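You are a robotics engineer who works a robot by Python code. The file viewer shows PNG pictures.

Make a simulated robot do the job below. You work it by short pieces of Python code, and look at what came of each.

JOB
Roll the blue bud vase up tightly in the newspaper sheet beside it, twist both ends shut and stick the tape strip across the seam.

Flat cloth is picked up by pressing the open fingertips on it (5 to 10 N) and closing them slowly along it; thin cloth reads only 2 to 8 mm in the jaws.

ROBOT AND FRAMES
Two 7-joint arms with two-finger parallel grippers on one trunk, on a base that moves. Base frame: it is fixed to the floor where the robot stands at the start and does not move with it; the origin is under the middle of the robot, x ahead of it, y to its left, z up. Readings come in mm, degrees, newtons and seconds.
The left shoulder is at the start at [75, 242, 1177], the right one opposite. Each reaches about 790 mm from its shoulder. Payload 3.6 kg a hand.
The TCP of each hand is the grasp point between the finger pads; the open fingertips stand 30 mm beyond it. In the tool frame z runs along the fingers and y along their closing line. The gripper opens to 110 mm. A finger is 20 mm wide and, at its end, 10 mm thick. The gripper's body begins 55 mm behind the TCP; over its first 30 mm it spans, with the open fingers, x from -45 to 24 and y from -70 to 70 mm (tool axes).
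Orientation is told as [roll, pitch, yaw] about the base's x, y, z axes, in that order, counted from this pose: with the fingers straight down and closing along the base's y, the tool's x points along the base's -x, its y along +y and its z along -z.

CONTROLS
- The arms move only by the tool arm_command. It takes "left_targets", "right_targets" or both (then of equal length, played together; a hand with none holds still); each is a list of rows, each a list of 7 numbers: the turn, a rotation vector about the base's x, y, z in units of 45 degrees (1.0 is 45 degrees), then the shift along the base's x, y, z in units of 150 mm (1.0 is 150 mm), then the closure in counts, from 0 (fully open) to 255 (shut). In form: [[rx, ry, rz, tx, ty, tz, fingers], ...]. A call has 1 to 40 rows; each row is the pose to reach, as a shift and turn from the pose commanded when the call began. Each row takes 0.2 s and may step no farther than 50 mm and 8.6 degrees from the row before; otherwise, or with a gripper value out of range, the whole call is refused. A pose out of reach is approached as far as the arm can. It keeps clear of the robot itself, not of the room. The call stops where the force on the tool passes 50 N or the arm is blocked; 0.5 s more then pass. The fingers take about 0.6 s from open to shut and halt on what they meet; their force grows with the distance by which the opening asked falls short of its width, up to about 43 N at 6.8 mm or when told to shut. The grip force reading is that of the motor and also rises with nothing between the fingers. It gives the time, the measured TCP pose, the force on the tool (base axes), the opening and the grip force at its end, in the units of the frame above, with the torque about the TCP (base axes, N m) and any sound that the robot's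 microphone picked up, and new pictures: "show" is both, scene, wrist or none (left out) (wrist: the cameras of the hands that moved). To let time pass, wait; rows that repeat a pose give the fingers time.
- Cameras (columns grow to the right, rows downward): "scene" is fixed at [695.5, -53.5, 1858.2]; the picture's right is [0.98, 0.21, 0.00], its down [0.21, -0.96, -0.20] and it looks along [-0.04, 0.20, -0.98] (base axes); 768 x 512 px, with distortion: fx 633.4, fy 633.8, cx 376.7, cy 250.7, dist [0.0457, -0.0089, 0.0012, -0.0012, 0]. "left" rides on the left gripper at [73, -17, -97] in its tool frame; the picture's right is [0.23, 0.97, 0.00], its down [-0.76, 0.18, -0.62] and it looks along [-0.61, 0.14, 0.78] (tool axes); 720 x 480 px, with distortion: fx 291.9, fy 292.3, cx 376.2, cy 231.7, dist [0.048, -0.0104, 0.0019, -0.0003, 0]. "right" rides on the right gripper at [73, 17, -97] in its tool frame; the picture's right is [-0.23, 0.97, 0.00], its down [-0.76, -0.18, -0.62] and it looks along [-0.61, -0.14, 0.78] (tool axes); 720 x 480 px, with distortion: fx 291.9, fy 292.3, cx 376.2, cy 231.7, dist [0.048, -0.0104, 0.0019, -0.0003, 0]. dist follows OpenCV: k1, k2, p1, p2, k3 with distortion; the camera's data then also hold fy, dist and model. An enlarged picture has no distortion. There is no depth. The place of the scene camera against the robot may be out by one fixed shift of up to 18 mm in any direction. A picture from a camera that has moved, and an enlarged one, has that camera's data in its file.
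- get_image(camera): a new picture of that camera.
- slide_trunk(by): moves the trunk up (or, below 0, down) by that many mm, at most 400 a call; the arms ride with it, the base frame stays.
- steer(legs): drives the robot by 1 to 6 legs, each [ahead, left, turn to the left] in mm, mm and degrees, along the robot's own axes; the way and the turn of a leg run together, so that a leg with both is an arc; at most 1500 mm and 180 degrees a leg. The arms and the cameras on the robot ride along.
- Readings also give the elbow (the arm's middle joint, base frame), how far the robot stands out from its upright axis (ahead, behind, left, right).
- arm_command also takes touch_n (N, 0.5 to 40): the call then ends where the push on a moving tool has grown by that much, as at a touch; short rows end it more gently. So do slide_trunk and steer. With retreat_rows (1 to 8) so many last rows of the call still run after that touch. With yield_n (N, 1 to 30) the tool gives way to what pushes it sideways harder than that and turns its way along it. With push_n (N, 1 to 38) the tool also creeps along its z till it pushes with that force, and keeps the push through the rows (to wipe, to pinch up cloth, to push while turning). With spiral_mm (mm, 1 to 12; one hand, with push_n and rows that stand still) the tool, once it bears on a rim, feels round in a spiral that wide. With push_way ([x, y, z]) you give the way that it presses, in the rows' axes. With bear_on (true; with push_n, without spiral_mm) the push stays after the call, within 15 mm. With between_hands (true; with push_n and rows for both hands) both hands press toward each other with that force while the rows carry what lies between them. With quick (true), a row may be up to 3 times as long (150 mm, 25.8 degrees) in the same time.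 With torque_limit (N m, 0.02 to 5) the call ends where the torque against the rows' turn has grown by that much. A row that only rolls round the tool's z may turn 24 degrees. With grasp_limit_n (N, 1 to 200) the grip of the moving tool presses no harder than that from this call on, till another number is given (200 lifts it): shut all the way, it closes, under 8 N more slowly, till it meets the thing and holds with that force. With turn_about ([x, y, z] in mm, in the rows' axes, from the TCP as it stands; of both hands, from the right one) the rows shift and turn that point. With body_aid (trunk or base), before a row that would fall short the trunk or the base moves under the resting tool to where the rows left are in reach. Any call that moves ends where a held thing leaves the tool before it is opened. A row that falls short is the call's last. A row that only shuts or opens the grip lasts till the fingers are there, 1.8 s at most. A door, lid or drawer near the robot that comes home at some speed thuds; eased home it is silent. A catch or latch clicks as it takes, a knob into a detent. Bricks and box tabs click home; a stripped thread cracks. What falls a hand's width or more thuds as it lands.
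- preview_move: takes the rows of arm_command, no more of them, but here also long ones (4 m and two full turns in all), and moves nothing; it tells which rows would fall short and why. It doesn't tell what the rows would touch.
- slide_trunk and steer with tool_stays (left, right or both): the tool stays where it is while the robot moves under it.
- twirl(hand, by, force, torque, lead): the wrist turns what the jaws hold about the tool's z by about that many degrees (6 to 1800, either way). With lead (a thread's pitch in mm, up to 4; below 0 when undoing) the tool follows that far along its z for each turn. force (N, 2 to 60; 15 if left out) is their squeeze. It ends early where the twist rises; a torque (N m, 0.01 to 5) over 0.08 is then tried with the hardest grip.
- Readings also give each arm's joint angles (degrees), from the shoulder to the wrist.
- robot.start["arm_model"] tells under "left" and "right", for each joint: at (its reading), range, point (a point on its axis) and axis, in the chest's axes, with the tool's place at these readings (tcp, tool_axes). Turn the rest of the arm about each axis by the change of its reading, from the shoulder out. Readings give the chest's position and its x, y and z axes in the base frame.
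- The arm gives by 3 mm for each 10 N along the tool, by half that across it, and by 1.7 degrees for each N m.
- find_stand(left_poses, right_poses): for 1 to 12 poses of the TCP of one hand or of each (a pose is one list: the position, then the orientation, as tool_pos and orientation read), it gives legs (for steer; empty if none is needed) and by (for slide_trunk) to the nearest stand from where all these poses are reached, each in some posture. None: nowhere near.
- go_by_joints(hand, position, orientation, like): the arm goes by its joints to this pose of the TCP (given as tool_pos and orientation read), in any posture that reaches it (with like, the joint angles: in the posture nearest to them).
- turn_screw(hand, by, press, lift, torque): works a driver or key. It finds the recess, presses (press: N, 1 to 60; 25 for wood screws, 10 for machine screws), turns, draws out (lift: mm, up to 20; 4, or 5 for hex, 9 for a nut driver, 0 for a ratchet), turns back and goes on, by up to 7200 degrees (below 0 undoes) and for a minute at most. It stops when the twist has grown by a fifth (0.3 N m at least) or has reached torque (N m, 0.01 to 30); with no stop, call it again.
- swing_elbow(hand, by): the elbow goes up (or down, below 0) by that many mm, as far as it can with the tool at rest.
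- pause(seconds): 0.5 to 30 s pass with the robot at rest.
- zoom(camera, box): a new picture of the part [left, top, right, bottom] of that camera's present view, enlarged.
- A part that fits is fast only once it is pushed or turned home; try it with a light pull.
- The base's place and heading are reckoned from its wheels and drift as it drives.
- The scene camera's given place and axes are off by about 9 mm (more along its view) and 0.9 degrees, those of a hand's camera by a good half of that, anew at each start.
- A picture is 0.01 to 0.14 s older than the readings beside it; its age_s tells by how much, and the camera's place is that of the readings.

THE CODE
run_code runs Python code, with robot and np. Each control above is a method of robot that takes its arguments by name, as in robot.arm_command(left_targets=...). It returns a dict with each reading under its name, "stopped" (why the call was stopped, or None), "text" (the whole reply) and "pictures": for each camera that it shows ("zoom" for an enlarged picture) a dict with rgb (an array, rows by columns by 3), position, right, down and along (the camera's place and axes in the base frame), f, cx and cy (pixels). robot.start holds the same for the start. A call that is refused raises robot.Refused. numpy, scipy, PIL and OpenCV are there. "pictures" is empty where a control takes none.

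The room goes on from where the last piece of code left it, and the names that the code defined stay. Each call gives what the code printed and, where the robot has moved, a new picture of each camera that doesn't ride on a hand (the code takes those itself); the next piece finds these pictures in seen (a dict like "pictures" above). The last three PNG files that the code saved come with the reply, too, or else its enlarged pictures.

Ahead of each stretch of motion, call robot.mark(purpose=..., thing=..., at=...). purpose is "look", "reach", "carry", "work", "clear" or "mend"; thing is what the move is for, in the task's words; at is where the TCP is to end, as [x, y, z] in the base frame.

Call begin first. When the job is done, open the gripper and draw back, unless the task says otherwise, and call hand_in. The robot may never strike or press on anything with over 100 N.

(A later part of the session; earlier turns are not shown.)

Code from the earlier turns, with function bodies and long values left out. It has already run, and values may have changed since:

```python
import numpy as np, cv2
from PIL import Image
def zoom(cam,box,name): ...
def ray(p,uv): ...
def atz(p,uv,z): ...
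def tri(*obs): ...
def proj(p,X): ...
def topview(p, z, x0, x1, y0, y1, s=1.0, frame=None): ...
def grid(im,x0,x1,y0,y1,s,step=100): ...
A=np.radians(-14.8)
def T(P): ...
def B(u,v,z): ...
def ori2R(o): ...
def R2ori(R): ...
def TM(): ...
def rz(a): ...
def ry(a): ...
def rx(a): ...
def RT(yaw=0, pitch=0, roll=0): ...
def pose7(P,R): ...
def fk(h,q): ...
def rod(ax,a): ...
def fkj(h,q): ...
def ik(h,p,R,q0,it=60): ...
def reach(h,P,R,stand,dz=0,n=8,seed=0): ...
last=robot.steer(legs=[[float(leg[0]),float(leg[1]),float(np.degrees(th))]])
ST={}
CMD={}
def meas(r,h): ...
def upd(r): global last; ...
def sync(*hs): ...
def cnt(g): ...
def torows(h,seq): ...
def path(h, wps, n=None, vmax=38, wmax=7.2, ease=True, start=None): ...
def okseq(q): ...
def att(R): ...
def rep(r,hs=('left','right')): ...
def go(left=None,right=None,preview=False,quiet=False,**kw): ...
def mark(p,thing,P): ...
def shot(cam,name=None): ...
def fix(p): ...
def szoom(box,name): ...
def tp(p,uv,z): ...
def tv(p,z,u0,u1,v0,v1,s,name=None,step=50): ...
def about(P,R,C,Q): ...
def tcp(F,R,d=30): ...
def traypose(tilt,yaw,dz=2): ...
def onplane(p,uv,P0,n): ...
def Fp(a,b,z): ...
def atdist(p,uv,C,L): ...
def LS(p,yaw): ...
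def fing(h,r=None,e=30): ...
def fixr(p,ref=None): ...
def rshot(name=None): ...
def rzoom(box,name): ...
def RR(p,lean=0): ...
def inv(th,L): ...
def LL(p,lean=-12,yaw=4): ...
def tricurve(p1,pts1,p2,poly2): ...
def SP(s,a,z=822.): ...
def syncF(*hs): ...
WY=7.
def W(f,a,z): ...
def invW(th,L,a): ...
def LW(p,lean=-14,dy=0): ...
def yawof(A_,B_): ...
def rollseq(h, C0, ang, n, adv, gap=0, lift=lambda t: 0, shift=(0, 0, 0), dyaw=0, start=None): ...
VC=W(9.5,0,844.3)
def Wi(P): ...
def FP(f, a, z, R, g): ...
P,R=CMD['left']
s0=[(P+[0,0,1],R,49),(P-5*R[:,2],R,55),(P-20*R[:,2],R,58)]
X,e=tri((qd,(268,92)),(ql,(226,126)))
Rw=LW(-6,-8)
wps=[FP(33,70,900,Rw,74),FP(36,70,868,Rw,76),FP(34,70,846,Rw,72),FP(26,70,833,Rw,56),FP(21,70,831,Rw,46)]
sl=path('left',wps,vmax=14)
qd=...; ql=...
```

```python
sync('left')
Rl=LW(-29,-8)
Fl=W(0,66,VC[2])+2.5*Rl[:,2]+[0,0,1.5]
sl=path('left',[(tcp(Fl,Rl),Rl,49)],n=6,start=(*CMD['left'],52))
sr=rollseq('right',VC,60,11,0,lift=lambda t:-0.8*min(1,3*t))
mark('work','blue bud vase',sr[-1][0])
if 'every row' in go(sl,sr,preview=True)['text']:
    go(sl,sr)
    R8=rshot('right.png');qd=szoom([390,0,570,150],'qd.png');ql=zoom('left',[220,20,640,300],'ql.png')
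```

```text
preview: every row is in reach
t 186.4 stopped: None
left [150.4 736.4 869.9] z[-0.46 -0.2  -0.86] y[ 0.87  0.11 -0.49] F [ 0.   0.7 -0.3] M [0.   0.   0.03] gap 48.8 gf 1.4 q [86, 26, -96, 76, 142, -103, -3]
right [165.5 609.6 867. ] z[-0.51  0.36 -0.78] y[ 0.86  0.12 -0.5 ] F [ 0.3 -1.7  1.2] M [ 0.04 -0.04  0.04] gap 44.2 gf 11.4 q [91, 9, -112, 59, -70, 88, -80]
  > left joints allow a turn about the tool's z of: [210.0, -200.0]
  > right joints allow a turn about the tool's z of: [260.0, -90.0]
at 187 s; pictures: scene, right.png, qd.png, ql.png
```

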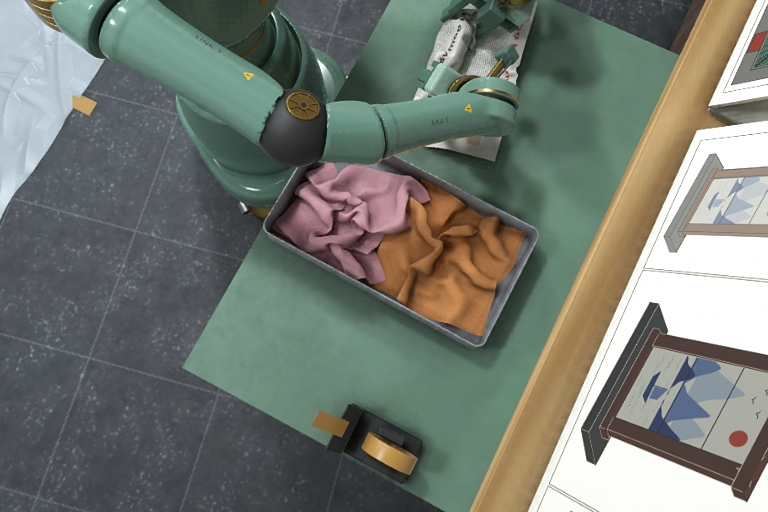

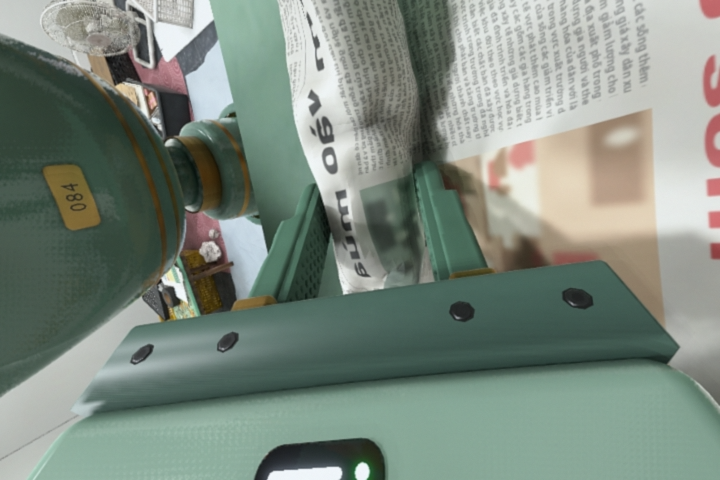

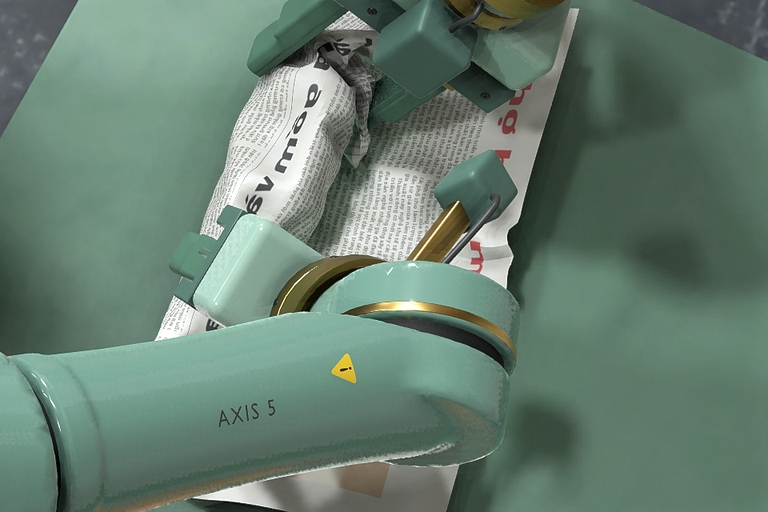

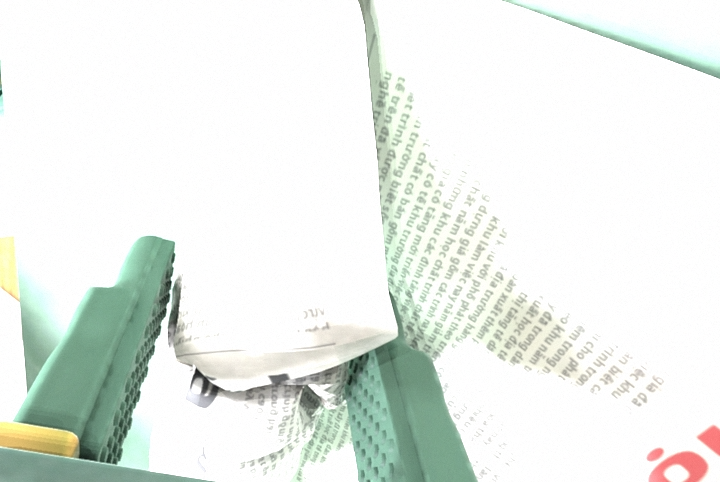

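```python
VC[2]=843.8
P,R=CMD['left'];Rl=LW(30,-11)
s0=[(P-3*R[:,2],R,55),(P-16*R[:,2],R,58)]
Fc=W(0,21,VC[2])+3*Rl[:,2]
sl=s0+path('left',[(tcp(W(14,52,884),LW(-14,-12)),LW(-14,-12),60),(tcp(W(-10,28,884),LW(12,-12)),LW(12,-12),60),FP(2,21,874,Rl,58)],start=s0[-1])
s2=path('left',[FP(12,21,869,Rl,56),FP(19.5,21,863,Rl,54),(tcp(Fc,Rl),Rl,51)],start=sl[-1],n=5)
mark('work','blue bud vase',tcp(Fc,Rl))
if 'every row' in go(sl+s2,preview=True)['text']:
    go(sl+s2+[(s2[-1][0],Rl,0)]);rep(last,('right',))
    qa=szoom([390,0,570,150],'qa.png')
```

```text
preview: every row is in reach
t 192.0 stopped: None
left [127.2 690.1 867. ] z[ 0.51 -0.13 -0.85] y[0.86 0.1  0.5 ] F [-1.  -0.1  0.3] M [ 0.02  0.01 -0.05] gap 44.6 gf 7.7 q [84, 31, -106, 122, 60, -88, 42]
  > left joints allow a turn about the tool's z of: [240.0, -190.0]
t 192.0 stopped: None
right [165.7 609.6 866.8] z[-0.5   0.36 -0.78] y[ 0.86  0.11 -0.5 ] F [ 3.  -1.7  0.7] M [-0.03 -0.01 -0.07] gap 44.2 gf 11.2 q [91, 9, -112, 59, -70, 87, -80]
  > left joints allow a turn about the tool's z of: [240.0, -190.0]
at 192 s; pictures: scene, qa.png
```

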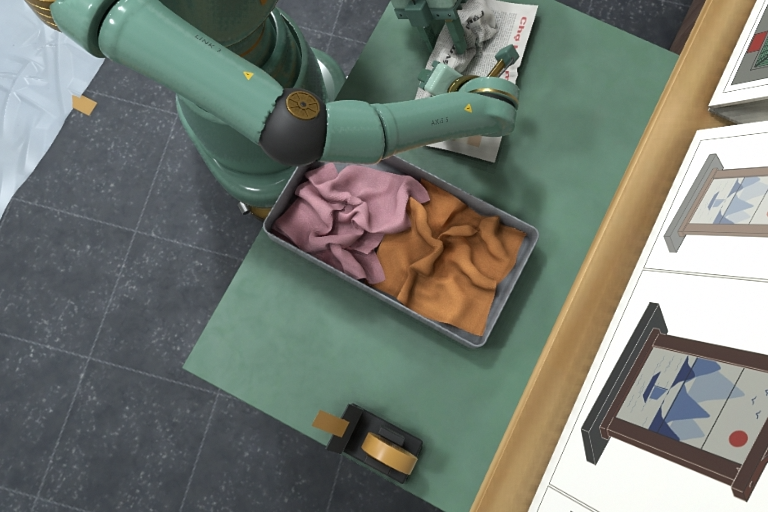

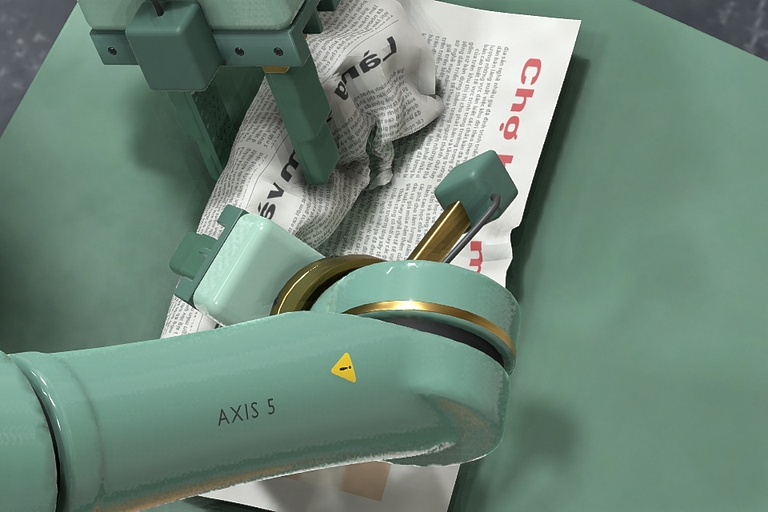

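```python
qd=szoom([440,0,520,66],'qd.png');R8=rshot('right.png');ql=zoom('left',[300,0,660,260],'ql.png')
for uv in [(550,215),(400,360),(330,330),(480,60)]:
    print(uv,[Wi(tp(qd,uv,z)).tolist() for z in (825,845,865)])
```

```text
(550, 215) [[75.9, 102.9, 825.0], [75.9, 90.2, 845.0], [76.1, 77.4, 865.0]]
(400, 360) [[55.2, 57.1, 825.0], [55.7, 45.3, 845.0], [56.2, 33.5, 865.0]]
(330, 330) [[38.1, 58.6, 825.0], [39.0, 46.8, 845.0], [39.7, 35.1, 865.0]]
(480, 60) [[48.9, 134.4, 825.0], [49.6, 121.0, 845.0], [50.2, 107.7, 865.0]]
at 192 s; pictures: qd.png, right.png, ql.png
```

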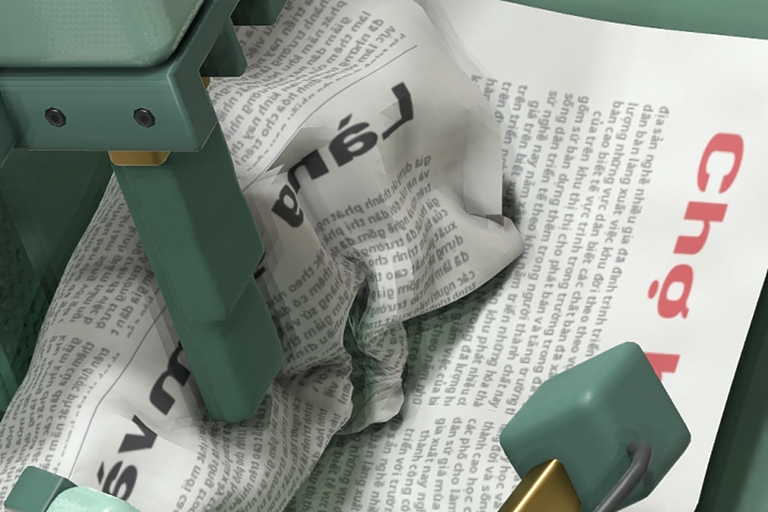

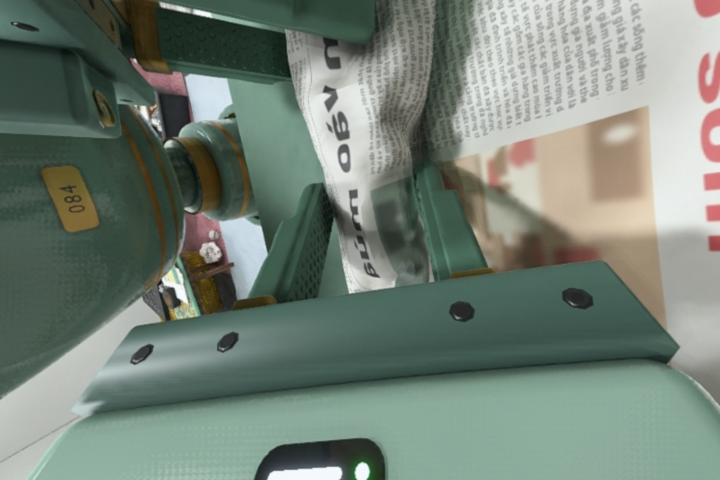

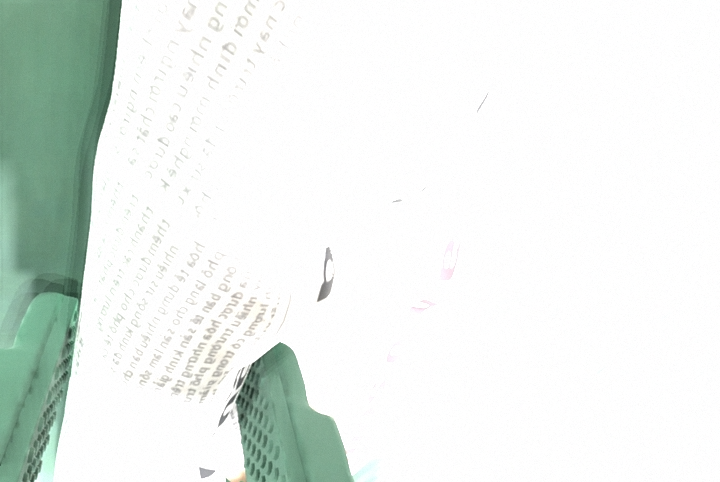

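```python
def wv(p,z,f0,f1,a0,a1,s,name=None,step=20):
    Ow=B(VC[0],VC[1],0)
    im=topview(p,z,f0,f1,a0,a1,s,frame=(Ow[:2],A+np.radians(WY)))
    g=grid(im,f0,f1,a0,a1,s,step);im=cv2.addWeighted(im,0.65,g,0.35,0)
    if name: Image.fromarray(im).save(name)
    return im
wv(qa,826,-60,180,-170,170,2.8,'tv.png');wv(R8,826,-60,160,-110,60,4,'tv2.png');wv(qd,855,-50,100,-20,130,5,'tv3.png',step=10);
```

```text
at 192 s; pictures: tv.png, tv2.png, tv3.png
```

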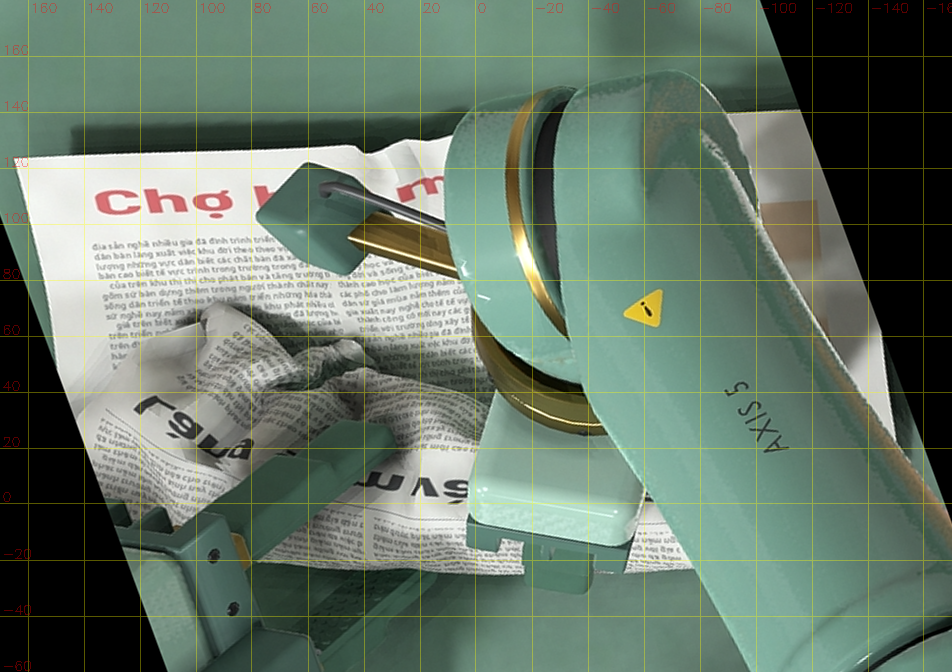

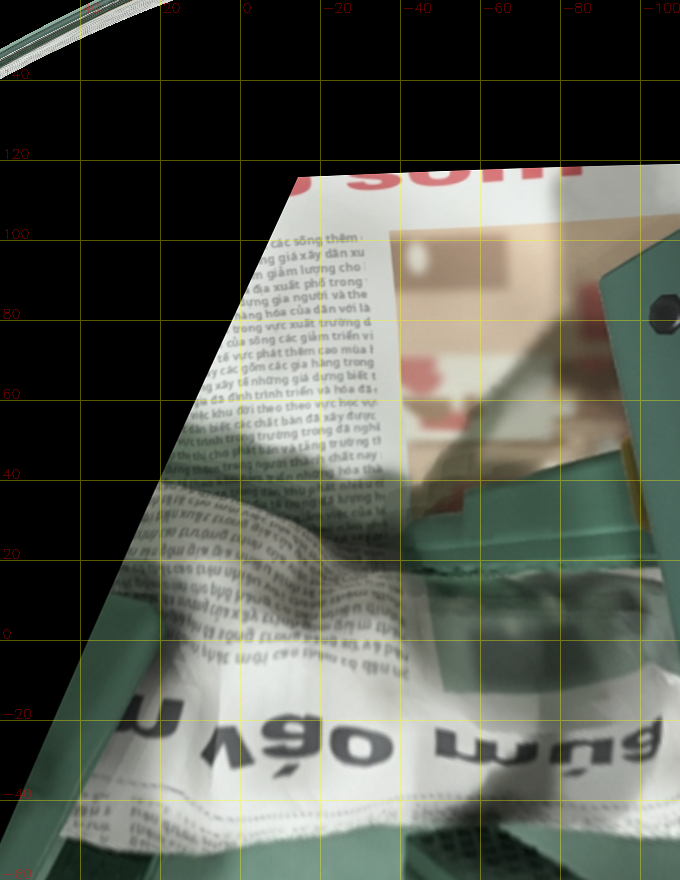

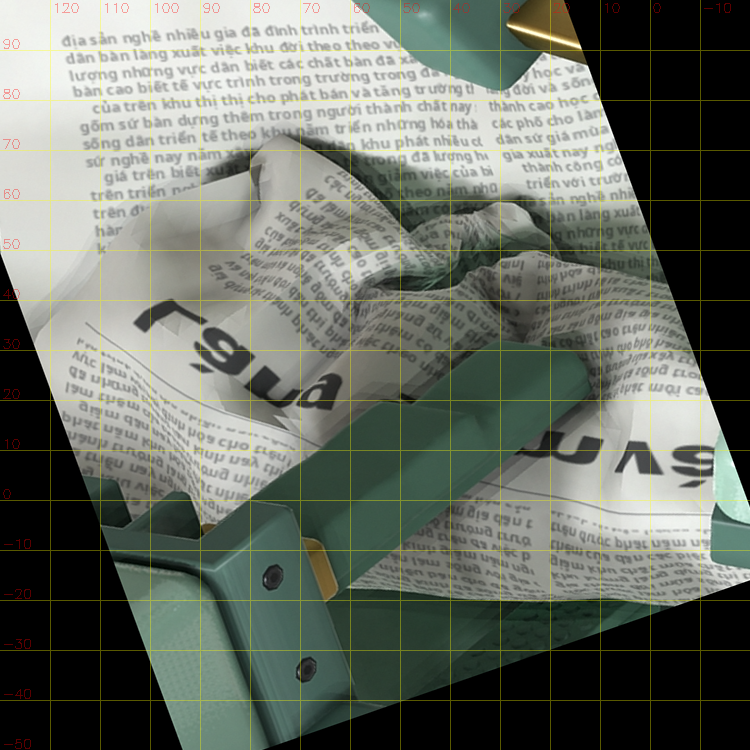

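```python
def stroke(h,ang,lift,ra,la,preview=False,nxt=True,gapn=60,zc=None):
    # h rolls; the other hand lets go and swings back to its ready pose
    o='right' if h=='left' else 'left'
    sync('left','right')
    P,R=CMD[o];g0=last[o+'_finger_gap']
    s0=[(P+[0,0,1],R,g0+4),(P-4*R[:,2]+[0,0,1],R,g0+10),(P-16*R[:,2],R,g0+14)]
    if o=='right':
        Rr=RR(30,24)
        so=s0+path(o,[(tcp(W(12,ra-12,888),RR(-12,28)),RR(-12,28),gapn+2),(tcp(W(-12,ra-12,888),RR(14,27)),RR(14,27),gapn+2),FP(4,ra-3,884,Rr,gapn+2)],start=s0[-1],n=11)
    else:
        Rl=LW(30,-11)
        so=s0+path(o,[(tcp(W(12,la+10,888),LW(-12,-14)),LW(-12,-14),gapn+2),(tcp(W(-12,la+10,888),LW(14,-13)),LW(14,-13),gapn+2),FP(4,la+2,884,Rl,gapn+2)],start=s0[-1],n=11)
    sh=[(*CMD[h],0)]*3+rollseq(h,VC,ang,11,0,lift=lift)
    mark('work','blue bud vase',sh[-1][0])
    a={h:sh,o:so}
    if 'every row' in go(**a,preview=True)['text']: return go(**a)
r=stroke('left',62,lambda t:4.5*np.sin(np.pi*min(1,t*1.05))**0.7+0.5*t,-42,21)
R8=rshot('right.png');qd=szoom([390,0,570,150],'qd.png')
```

```text
preview: every row is in reach
t 195.4 stopped: None
left [154.9 692.8 868.5] z[-0.49 -0.26 -0.83] y[ 0.84  0.1  -0.53] F [0.7 0.3 1.7] M [-0.   -0.07  0.02] gap 44.4 gf 12.4 q [85, 20, -97, 69, 146, -101, -5]
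right [113.7 606.5 891.7] z[ 0.4   0.46 -0.79] y[0.86 0.11 0.5 ] F [-0.5  0.3  0.4] M [ 0.    0.   -0.03] gap 62.2 gf 0.1 q [100, 26, -121, 122, -161, 54, 7]
  > left joints allow a turn about the tool's z of: [210.0, -190.0]
  > right joints allow a turn about the tool's z of: [200.0, -190.0]
at 195 s; pictures: scene, right.png, qd.png
```

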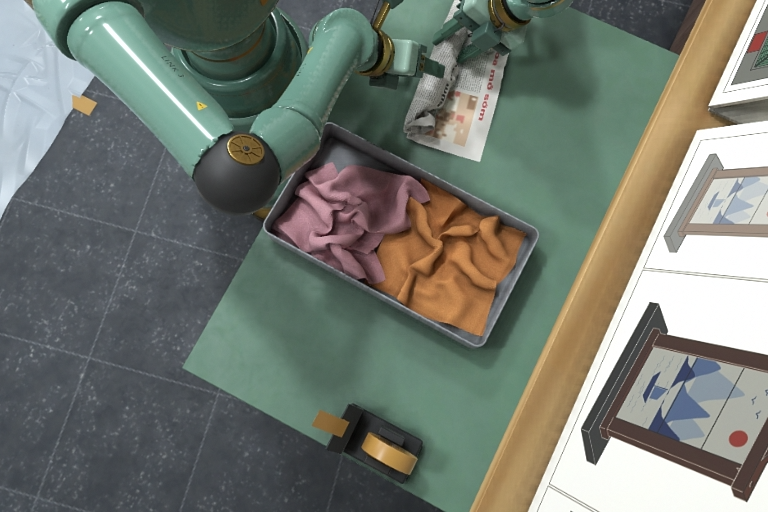

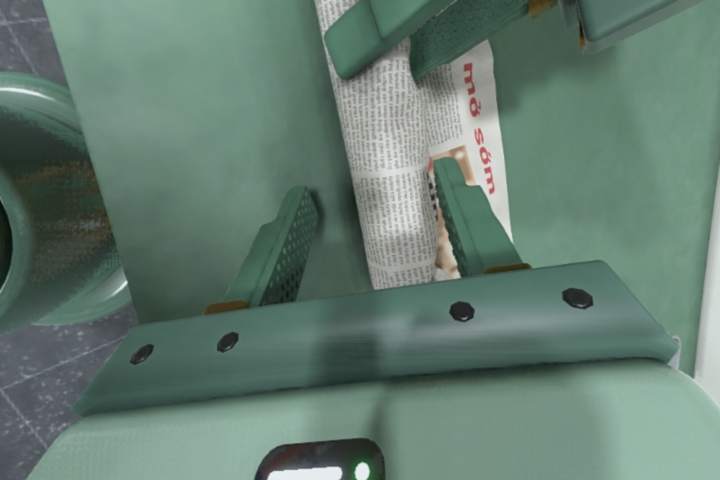

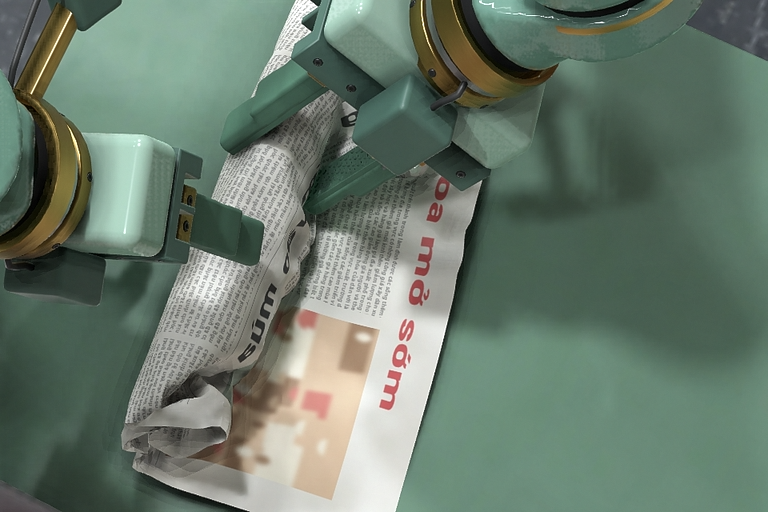

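```python
def clampR(a=-42,g=51,e=1.5,zc=None):
    Rr=RR(30,24);Fc=W(0,a,zc or VC[2])+e*Rr[:,2];d=(g-51)/2
    sr=path('right',[FP(12+d*.5,a-1,VC[2]+27+d,Rr,g+7),FP(19.5+d*.87,a,VC[2]+19+d*.5,Rr,g+3),(tcp(Fc,Rr),Rr,g)],n=5)
    sr+=[(sr[-1][0],Rr,0)]
    mark('work','blue bud vase',tcp(Fc,Rr))
    if 'every row' in go(right=sr,preview=True)['text']: return go(right=sr)
P,R=ST['left'];print(Wi(P+25.7*R[:,2]));VC[2]=844.8
clampR();rep(last,('left',))
sync('left')
P,R=CMD['left']
s0=[(P+[0,0,1],R,49),(P-5*R[:,2],R,55),(P-20*R[:,2],R,58)]
Rw=LW(-5,-14)
sl=s0+path('left',[(P-50*R[:,2]+[0,6,6],LW(-24,-12),66),(tcp(W(15,72,925),Rw),Rw,100)],start=s0[-1],vmax=24)
mark('reach','newspaper sheet',tcp(W(0,70,850),Rw))
if 'every row' in go(sl,preview=True)['text']:
    go(sl)
    qd=szoom([410,0,530,90],'qd.png');ql=zoom('left',[220,0,640,280],'ql.png')
```

```text
[  0.7  20.1 847.2]
preview: every row is in reach
t 198.1 stopped: None
right [137.  610.6 865.5] z[ 0.4   0.46 -0.79] y[0.86 0.11 0.49] F [ 0.5  0.9 -0.7] M [ 0.05 -0.02 -0.04] gap 44.6 gf 11.6 q [97, 24, -121, 115, -160, 50, 5]
  > right joints allow a turn about the tool's z of: [200.0, -190.0]
t 198.1 stopped: None
left [154.2 693.8 867.8] z[-0.49 -0.26 -0.83] y[ 0.84  0.1  -0.53] F [-0.1 -0.7  1.8] M [-0.03 -0.05  0.  ] gap 44.4 gf 12.4 q [85, 20, -97, 69, 146, -101, -5]
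  > right joints allow a turn about the tool's z of: [200.0, -190.0]
preview: every row is in reach
t 200.4 stopped: None
left [152.6 745.8 953.3] z[-0.05 -0.25 -0.97] y[ 0.99  0.12 -0.09] F [-0.6 -0.2 -0.3] M [ 0.01 -0.04  0.01] gap 100.2 gf 0.2 q [96, 40, -95, 105, 121, -86, 5]
  > left joints allow a turn about the tool's z of: [190.0, -200.0]
at 200 s; pictures: scene, qd.png, ql.png
```

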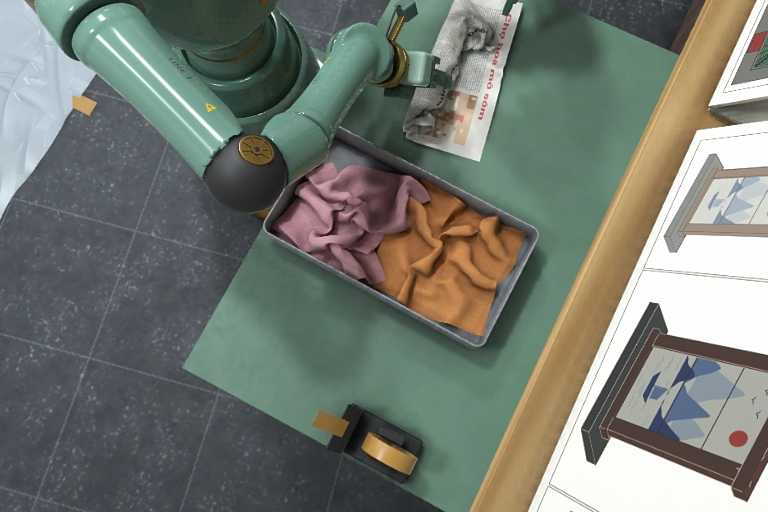

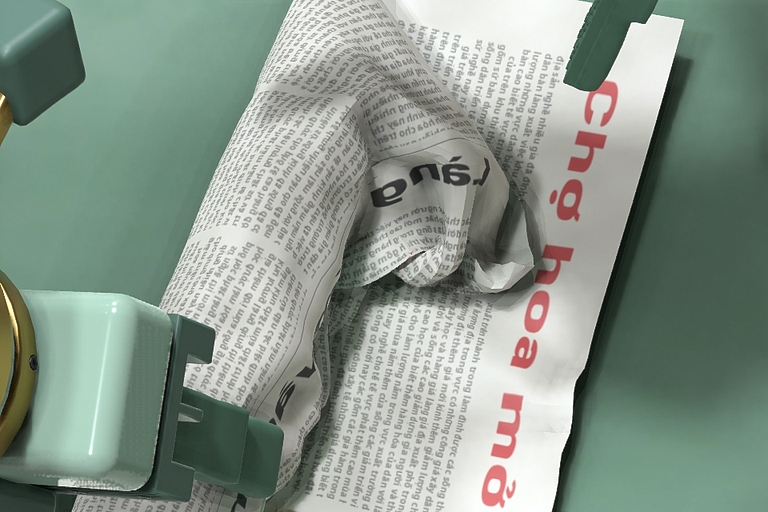

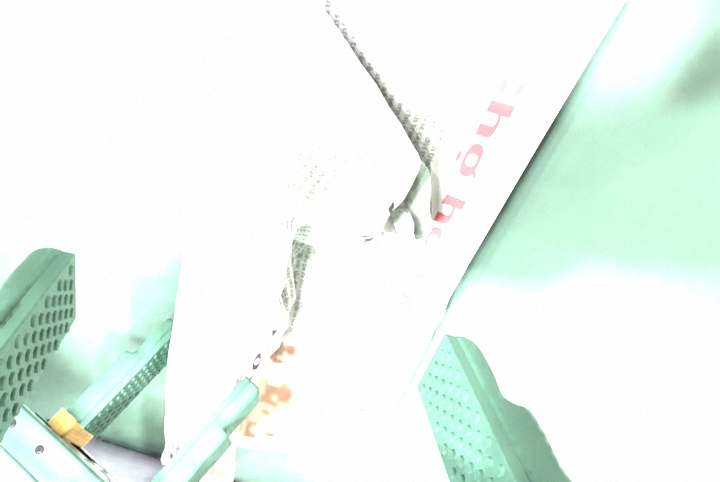

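```python
wv(qd,838,-50,120,-30,140,4.6,'tv3.png',step=10)
qe=szoom([455,5,510,60],'qe.png')
```

```text
at 200 s; pictures: tv3.png, qe.png
```

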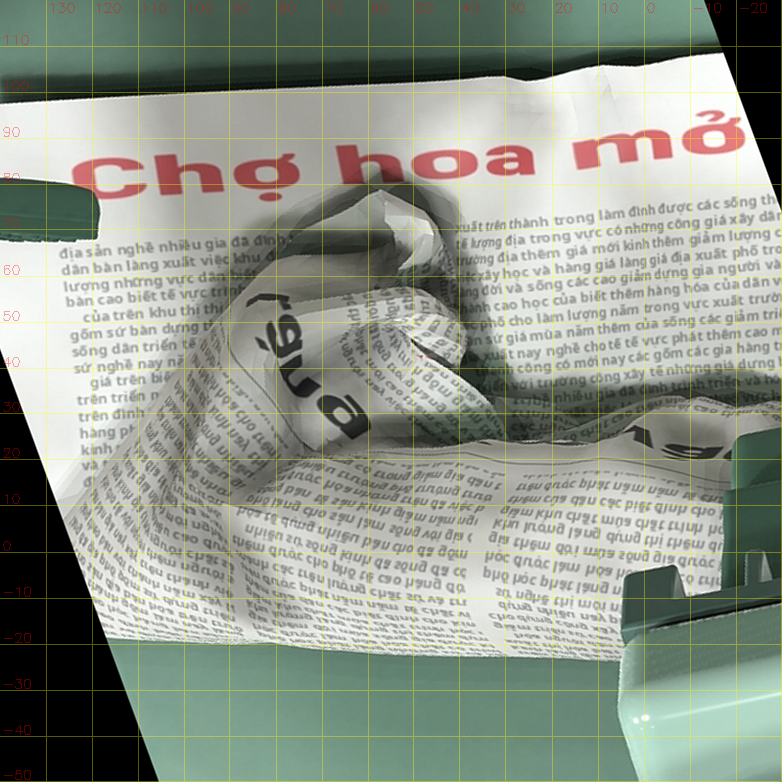

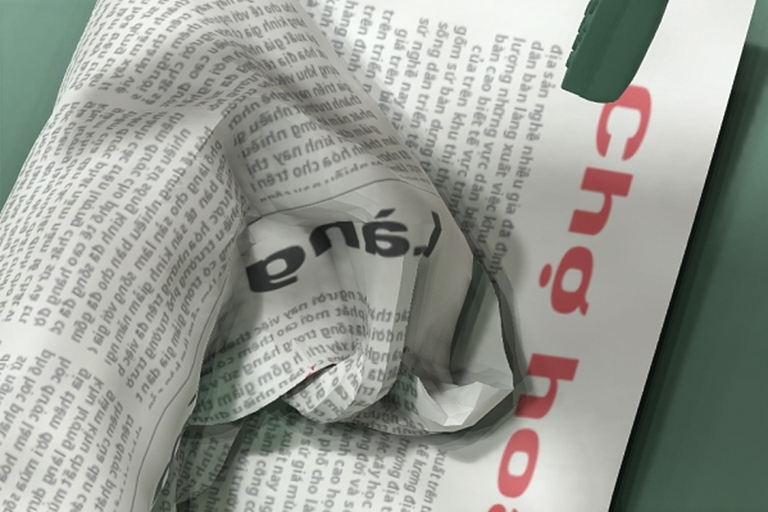

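```python
Rw=LW(-29,-6,-18);Rw2=LW(-29,-6,-6)
wps=[FP(86,40,880,Rw,96),FP(88,36,834,Rw,96),FP(64,50,832,Rw,96),FP(44,74,831,Rw,96),FP(31,91,831,Rw2,88),FP(14,97,831,Rw2,42)]
sl=path('left',wps,vmax=16)
mark('work','newspaper sheet',sl[-1][0])
if 'every row' in go(sl,preview=True)['text']:
    go(sl+[sl[-1]]*2,grasp_limit_n=200);rep(last,('right',))
    qd=szoom([410,0,530,90],'qd.png');ql=zoom('left',[220,0,640,280],'ql.png')
```

```text
preview: every row is in reach
t 204.4 stopped: None
left [143.9 766.1 867. ] z[-0.48 -0.11 -0.87] y[ 0.87  0.01 -0.49] F [0.2 0.4 1.2] M [-0.01 -0.02  0.  ] gap 40.1 gf 0.3 q [88, 28, -102, 78, 144, -105, -9]
  > left joints allow a turn about the tool's z of: [200.0, -200.0]
t 204.4 stopped: None
right [137.1 610.7 865.5] z[ 0.4   0.46 -0.8 ] y[0.86 0.11 0.49] F [-0.6  0.6 -0.7] M [ 0.03 -0.03  0.03] gap 44.6 gf 11.5 q [97, 24, -121, 115, -160, 50, 5]
  > left joints allow a turn about the tool's z of: [200.0, -200.0]
at 204 s; pictures: scene, qd.png, ql.png
```

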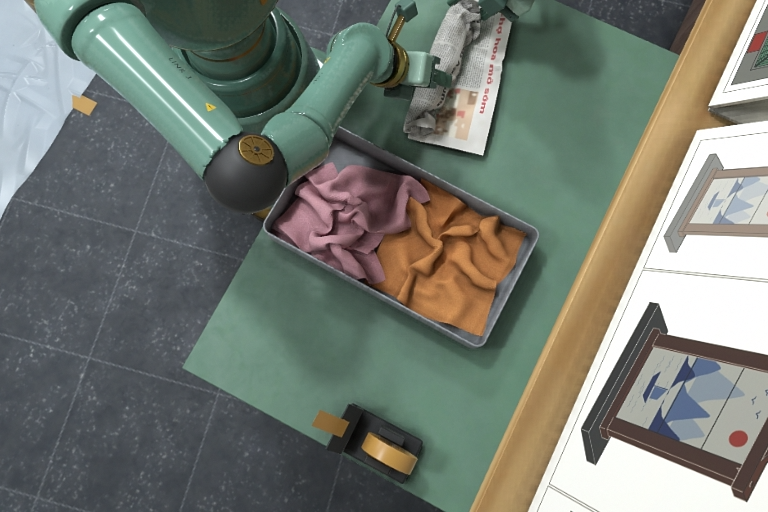

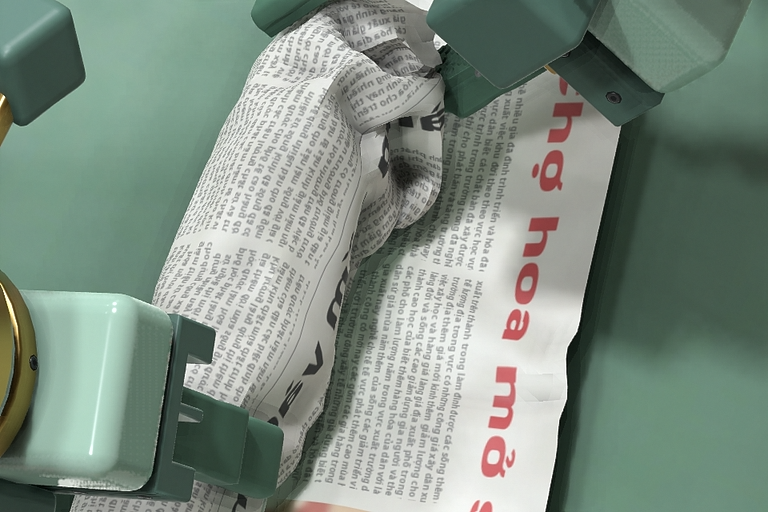

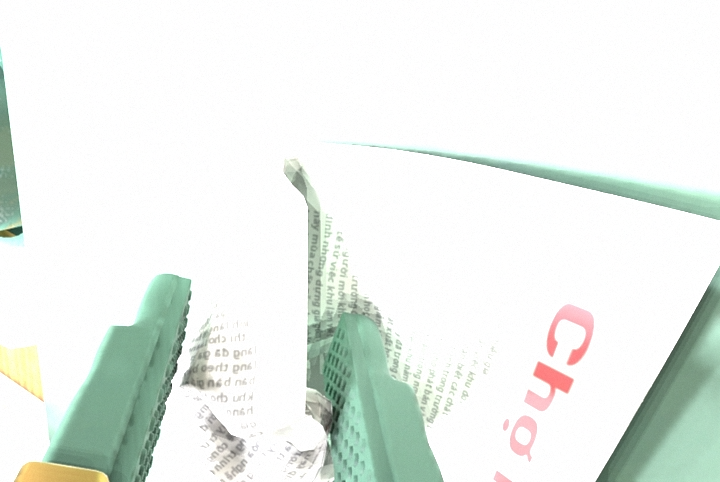

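```python
Rw=LW(-29,-6,-2)
Fc=W(0,63,VC[2])+2.5*Rw[:,2]+[0,0,2]
wps=[FP(36,96,832,Rw,70),FP(48,80,832,Rw,88),FP(48,62,832,Rw,88),FP(34,63,832,Rw,68),(tcp(Fc,Rw),Rw,52)]
sl=path('left',wps,vmax=16)
mark('work','newspaper sheet',sl[-1][0])
if 'every row' in go(sl,preview=True)['text']:
    go(sl)
    go([(sl[-1][0],Rw,0)],grasp_limit_n=12);rep(last,('right',))
    qd=szoom([390,0,570,150],'qd.png');wv(qd,830,-60,140,-170,170,2.8,'tv.png')
```

```text
preview: every row is in reach
t 206.2 stopped: None
left [150.7 732.3 870.1] z[-0.48 -0.14 -0.87] y[ 0.87  0.07 -0.49] F [-0.4 -0.6  0. ] M [ 0.01 -0.03 -0.01] gap 51.5 gf 0.0 q [88, 23, -101, 74, 144, -103, -5]
  > left joints allow a turn about the tool's z of: [210.0, -190.0]
t 207.2 stopped: None
left [150.9 732.4 870.3] z[-0.48 -0.14 -0.87] y[ 0.87  0.08 -0.49] F [0.2 0.3 1.4] M [-0.02  0.08  0.03] gap 44.2 gf 10.4 q [88, 23, -101, 74, 145, -103, -5]
  > left joints allow a turn about the tool's z of: [210.0, -190.0]
t 207.2 stopped: None
right [137.2 610.6 865.4] z[ 0.4   0.46 -0.79] y[0.86 0.11 0.49] F [-1.5 -0.9  0.8] M [-0.01 -0.05  0.04] gap 44.5 gf 10.9 q [97, 24, -121, 115, -160, 50, 5]
  > left joints allow a turn about the tool's z of: [210.0, -190.0]
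at 207 s; pictures: scene, qd.png, tv.png
```

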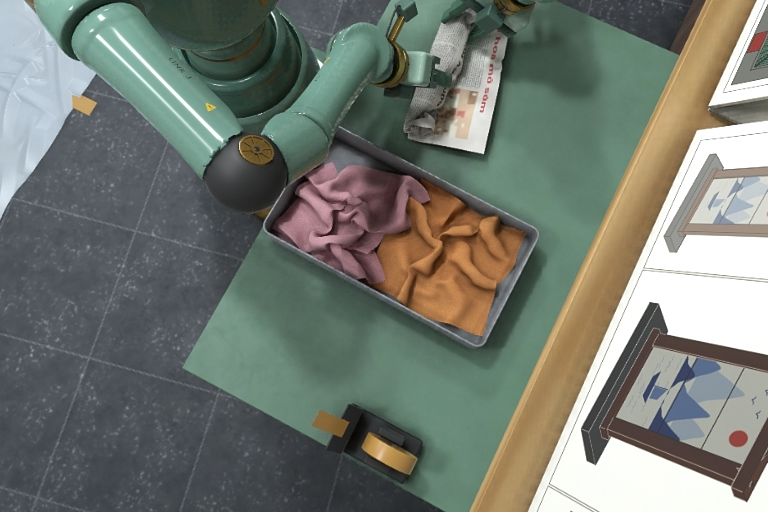

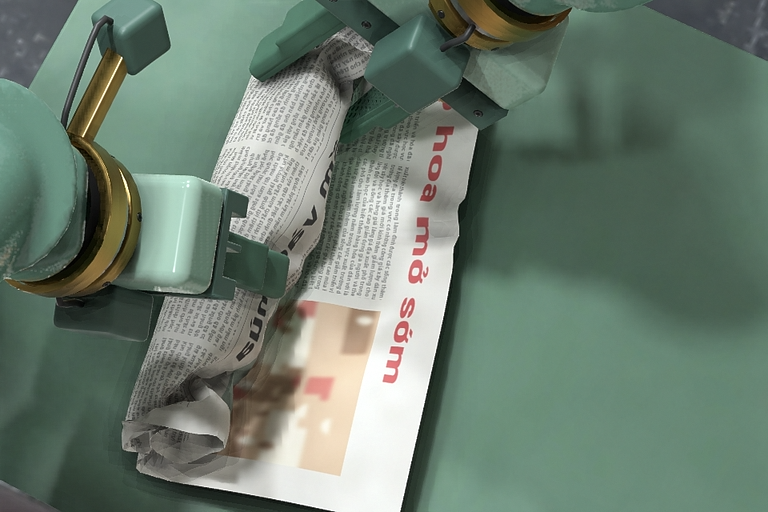

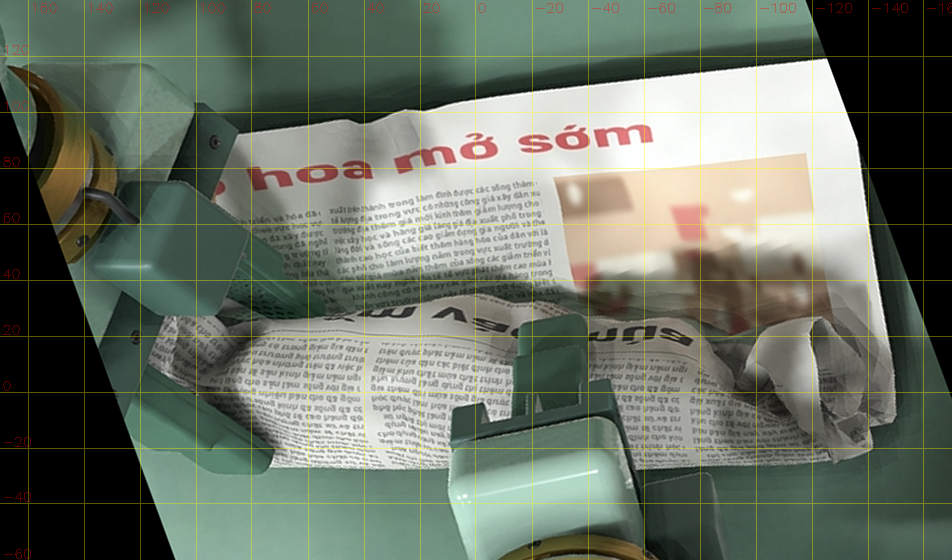

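```python
P,R=CMD['left']
go([(P+[0,0,1],R,52)])
sync('right')
P,R=ST['right'];G=P+28.5*R[:,2];print('axis by right',Wi(G));VC[2]=G[2]+1.5
sr=rollseq('right',VC,60,11,0)
mark('work','blue bud vase',sr[-1][0])
if 'every row' in go(right=sr,preview=True)['text']:
    go(right=sr,push_n=3,push_way=[0,0,-1]);rep(last,('left',))
    P,R=ST['right'];print('axis by right',Wi(P+28.5*R[:,2]))
    R8=rshot('right.png');qd=szoom([390,0,570,150],'qd.png');ql=zoom('left',[220,0,640,280],'ql.png')
```

```text
t 208.1 stopped: None
left [150.5 732.1 869.8] z[-0.47 -0.14 -0.87] y[ 0.87  0.08 -0.49] F [-0.   0.9 -0.6] M [ 0.03 -0.02  0.  ] gap 52.4 gf 0.0 q [88, 23, -101, 74, 144, -103, -5]
  > left joints allow a turn about the tool's z of: [210.0, -190.0]
axis by right [ -0.6 -42.6 842.7]
preview: every row is in reach
t 210.7 stopped: None
right [161.8 615.1 865.5] z[-0.51  0.35 -0.79] y[ 0.86  0.11 -0.5 ] F [ 0.7 -0.   2.6] M [ 0.05 -0.02  0.03] gap 44.4 gf 11.2 q [92, 8, -115, 59, -66, 86, -80]
  > right joints allow a turn about the tool's z of: [260.0, -90.0]
t 210.7 stopped: None
left [150.3 732.1 870. ] z[-0.47 -0.14 -0.87] y[ 0.87  0.08 -0.49] F [0.2 0.1 0.1] M [-0.03 -0.01 -0.02] gap 51.9 gf 0.1 q [88, 23, -101, 74, 145, -103, -5]
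  > right joints allow a turn about the tool's z of: [260.0, -90.0]
axis by right [ -1.6 -41.3 843. ]
at 211 s; pictures: scene, right.png, qd.png, ql.png
```

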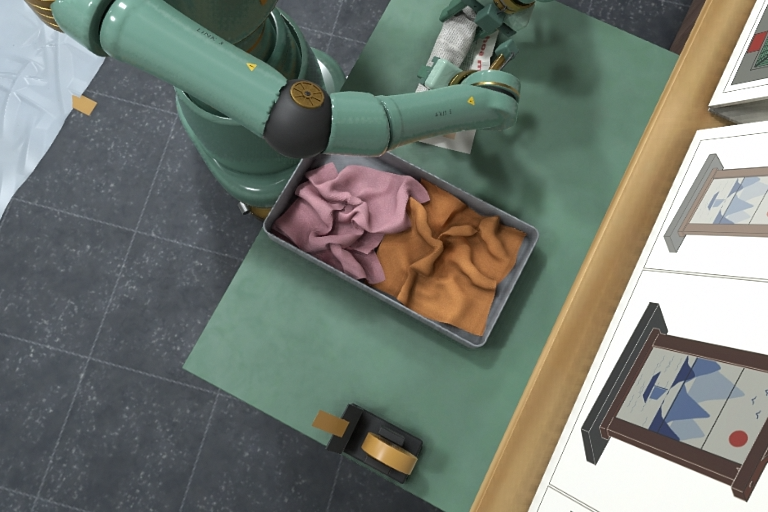

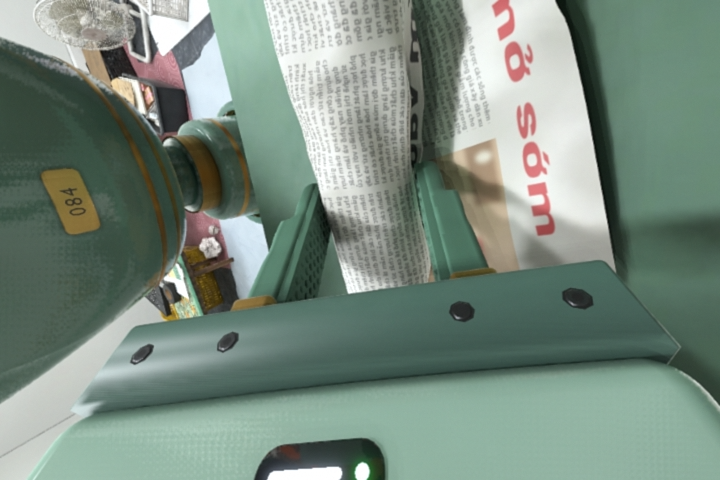

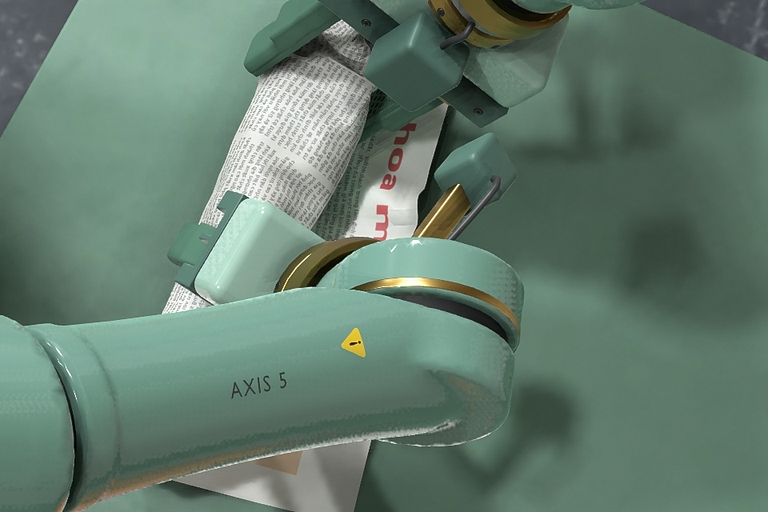

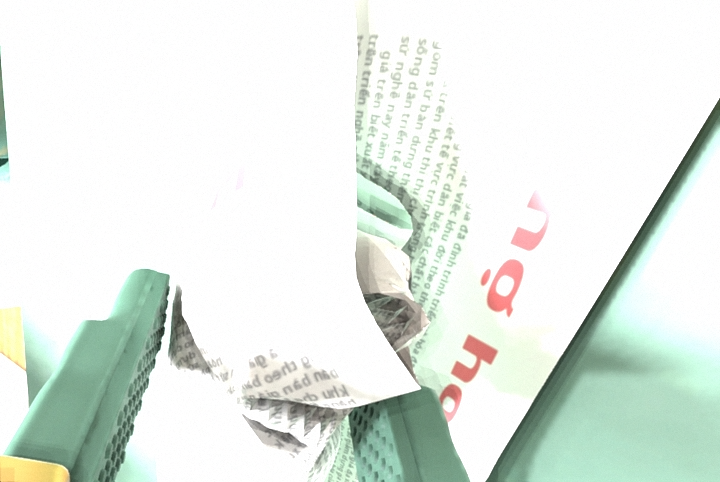

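```python
import inspect
pr=rshot('r.png');pl=shot('left','l.png')
ps=shot('scene','s.png')
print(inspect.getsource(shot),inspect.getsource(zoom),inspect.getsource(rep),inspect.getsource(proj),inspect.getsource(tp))
rep(last,('left','right'))
```

```text
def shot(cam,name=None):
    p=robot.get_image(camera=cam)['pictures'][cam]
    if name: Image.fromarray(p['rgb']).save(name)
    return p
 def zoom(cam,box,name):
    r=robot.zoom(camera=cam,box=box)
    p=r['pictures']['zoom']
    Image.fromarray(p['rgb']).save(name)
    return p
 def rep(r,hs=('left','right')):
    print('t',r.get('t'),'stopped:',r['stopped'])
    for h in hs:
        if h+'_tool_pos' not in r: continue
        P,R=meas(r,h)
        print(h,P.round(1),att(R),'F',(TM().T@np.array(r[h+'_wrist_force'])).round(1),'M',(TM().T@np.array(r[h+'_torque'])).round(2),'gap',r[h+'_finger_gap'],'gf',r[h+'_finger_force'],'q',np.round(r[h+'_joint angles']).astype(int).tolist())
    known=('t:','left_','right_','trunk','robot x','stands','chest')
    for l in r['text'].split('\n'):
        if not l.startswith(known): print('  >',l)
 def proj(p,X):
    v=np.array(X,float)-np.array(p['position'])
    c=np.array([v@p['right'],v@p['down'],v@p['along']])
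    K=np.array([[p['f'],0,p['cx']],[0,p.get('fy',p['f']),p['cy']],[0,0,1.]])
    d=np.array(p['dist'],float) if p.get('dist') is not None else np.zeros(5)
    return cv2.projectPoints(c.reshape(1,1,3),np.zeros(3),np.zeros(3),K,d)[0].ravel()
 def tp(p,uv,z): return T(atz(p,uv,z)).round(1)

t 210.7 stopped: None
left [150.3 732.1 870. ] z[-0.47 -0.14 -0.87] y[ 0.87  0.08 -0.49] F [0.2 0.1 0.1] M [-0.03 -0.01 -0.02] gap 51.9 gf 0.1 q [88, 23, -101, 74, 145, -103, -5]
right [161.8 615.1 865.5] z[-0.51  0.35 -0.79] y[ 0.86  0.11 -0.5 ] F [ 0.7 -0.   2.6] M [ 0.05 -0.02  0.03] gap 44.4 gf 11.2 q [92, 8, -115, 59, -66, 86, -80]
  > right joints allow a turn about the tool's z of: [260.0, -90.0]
at 211 s; pictures: r.png, l.png, s.png
```

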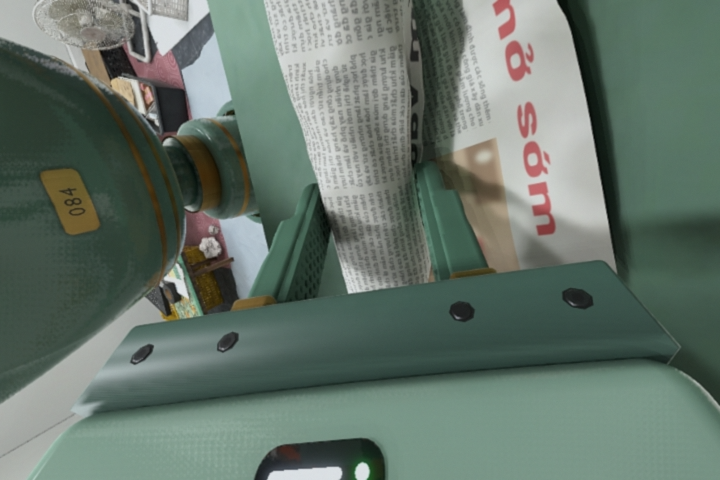

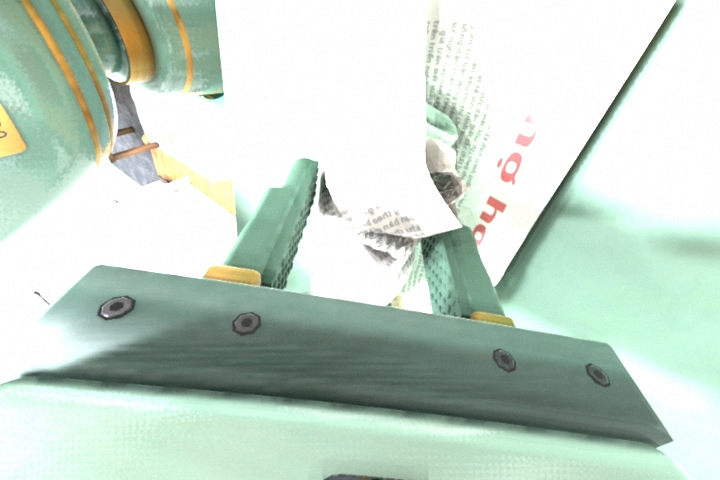

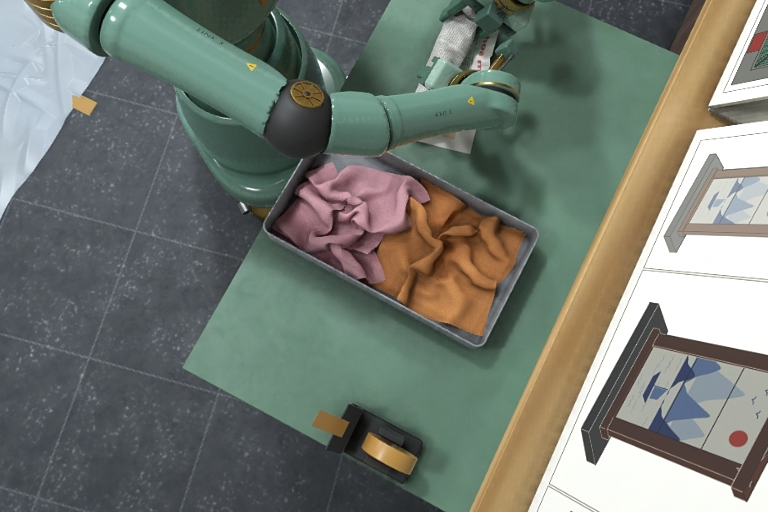

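```python
z1=zoom('left',[280,60,540,330],'z1.png')
z2=szoom([390,0,550,160],'z2.png')
z3=rzoom([220,0,640,300],'z3.png')
```

```text
at 211 s; pictures: z1.png, z2.png, z3.png
```

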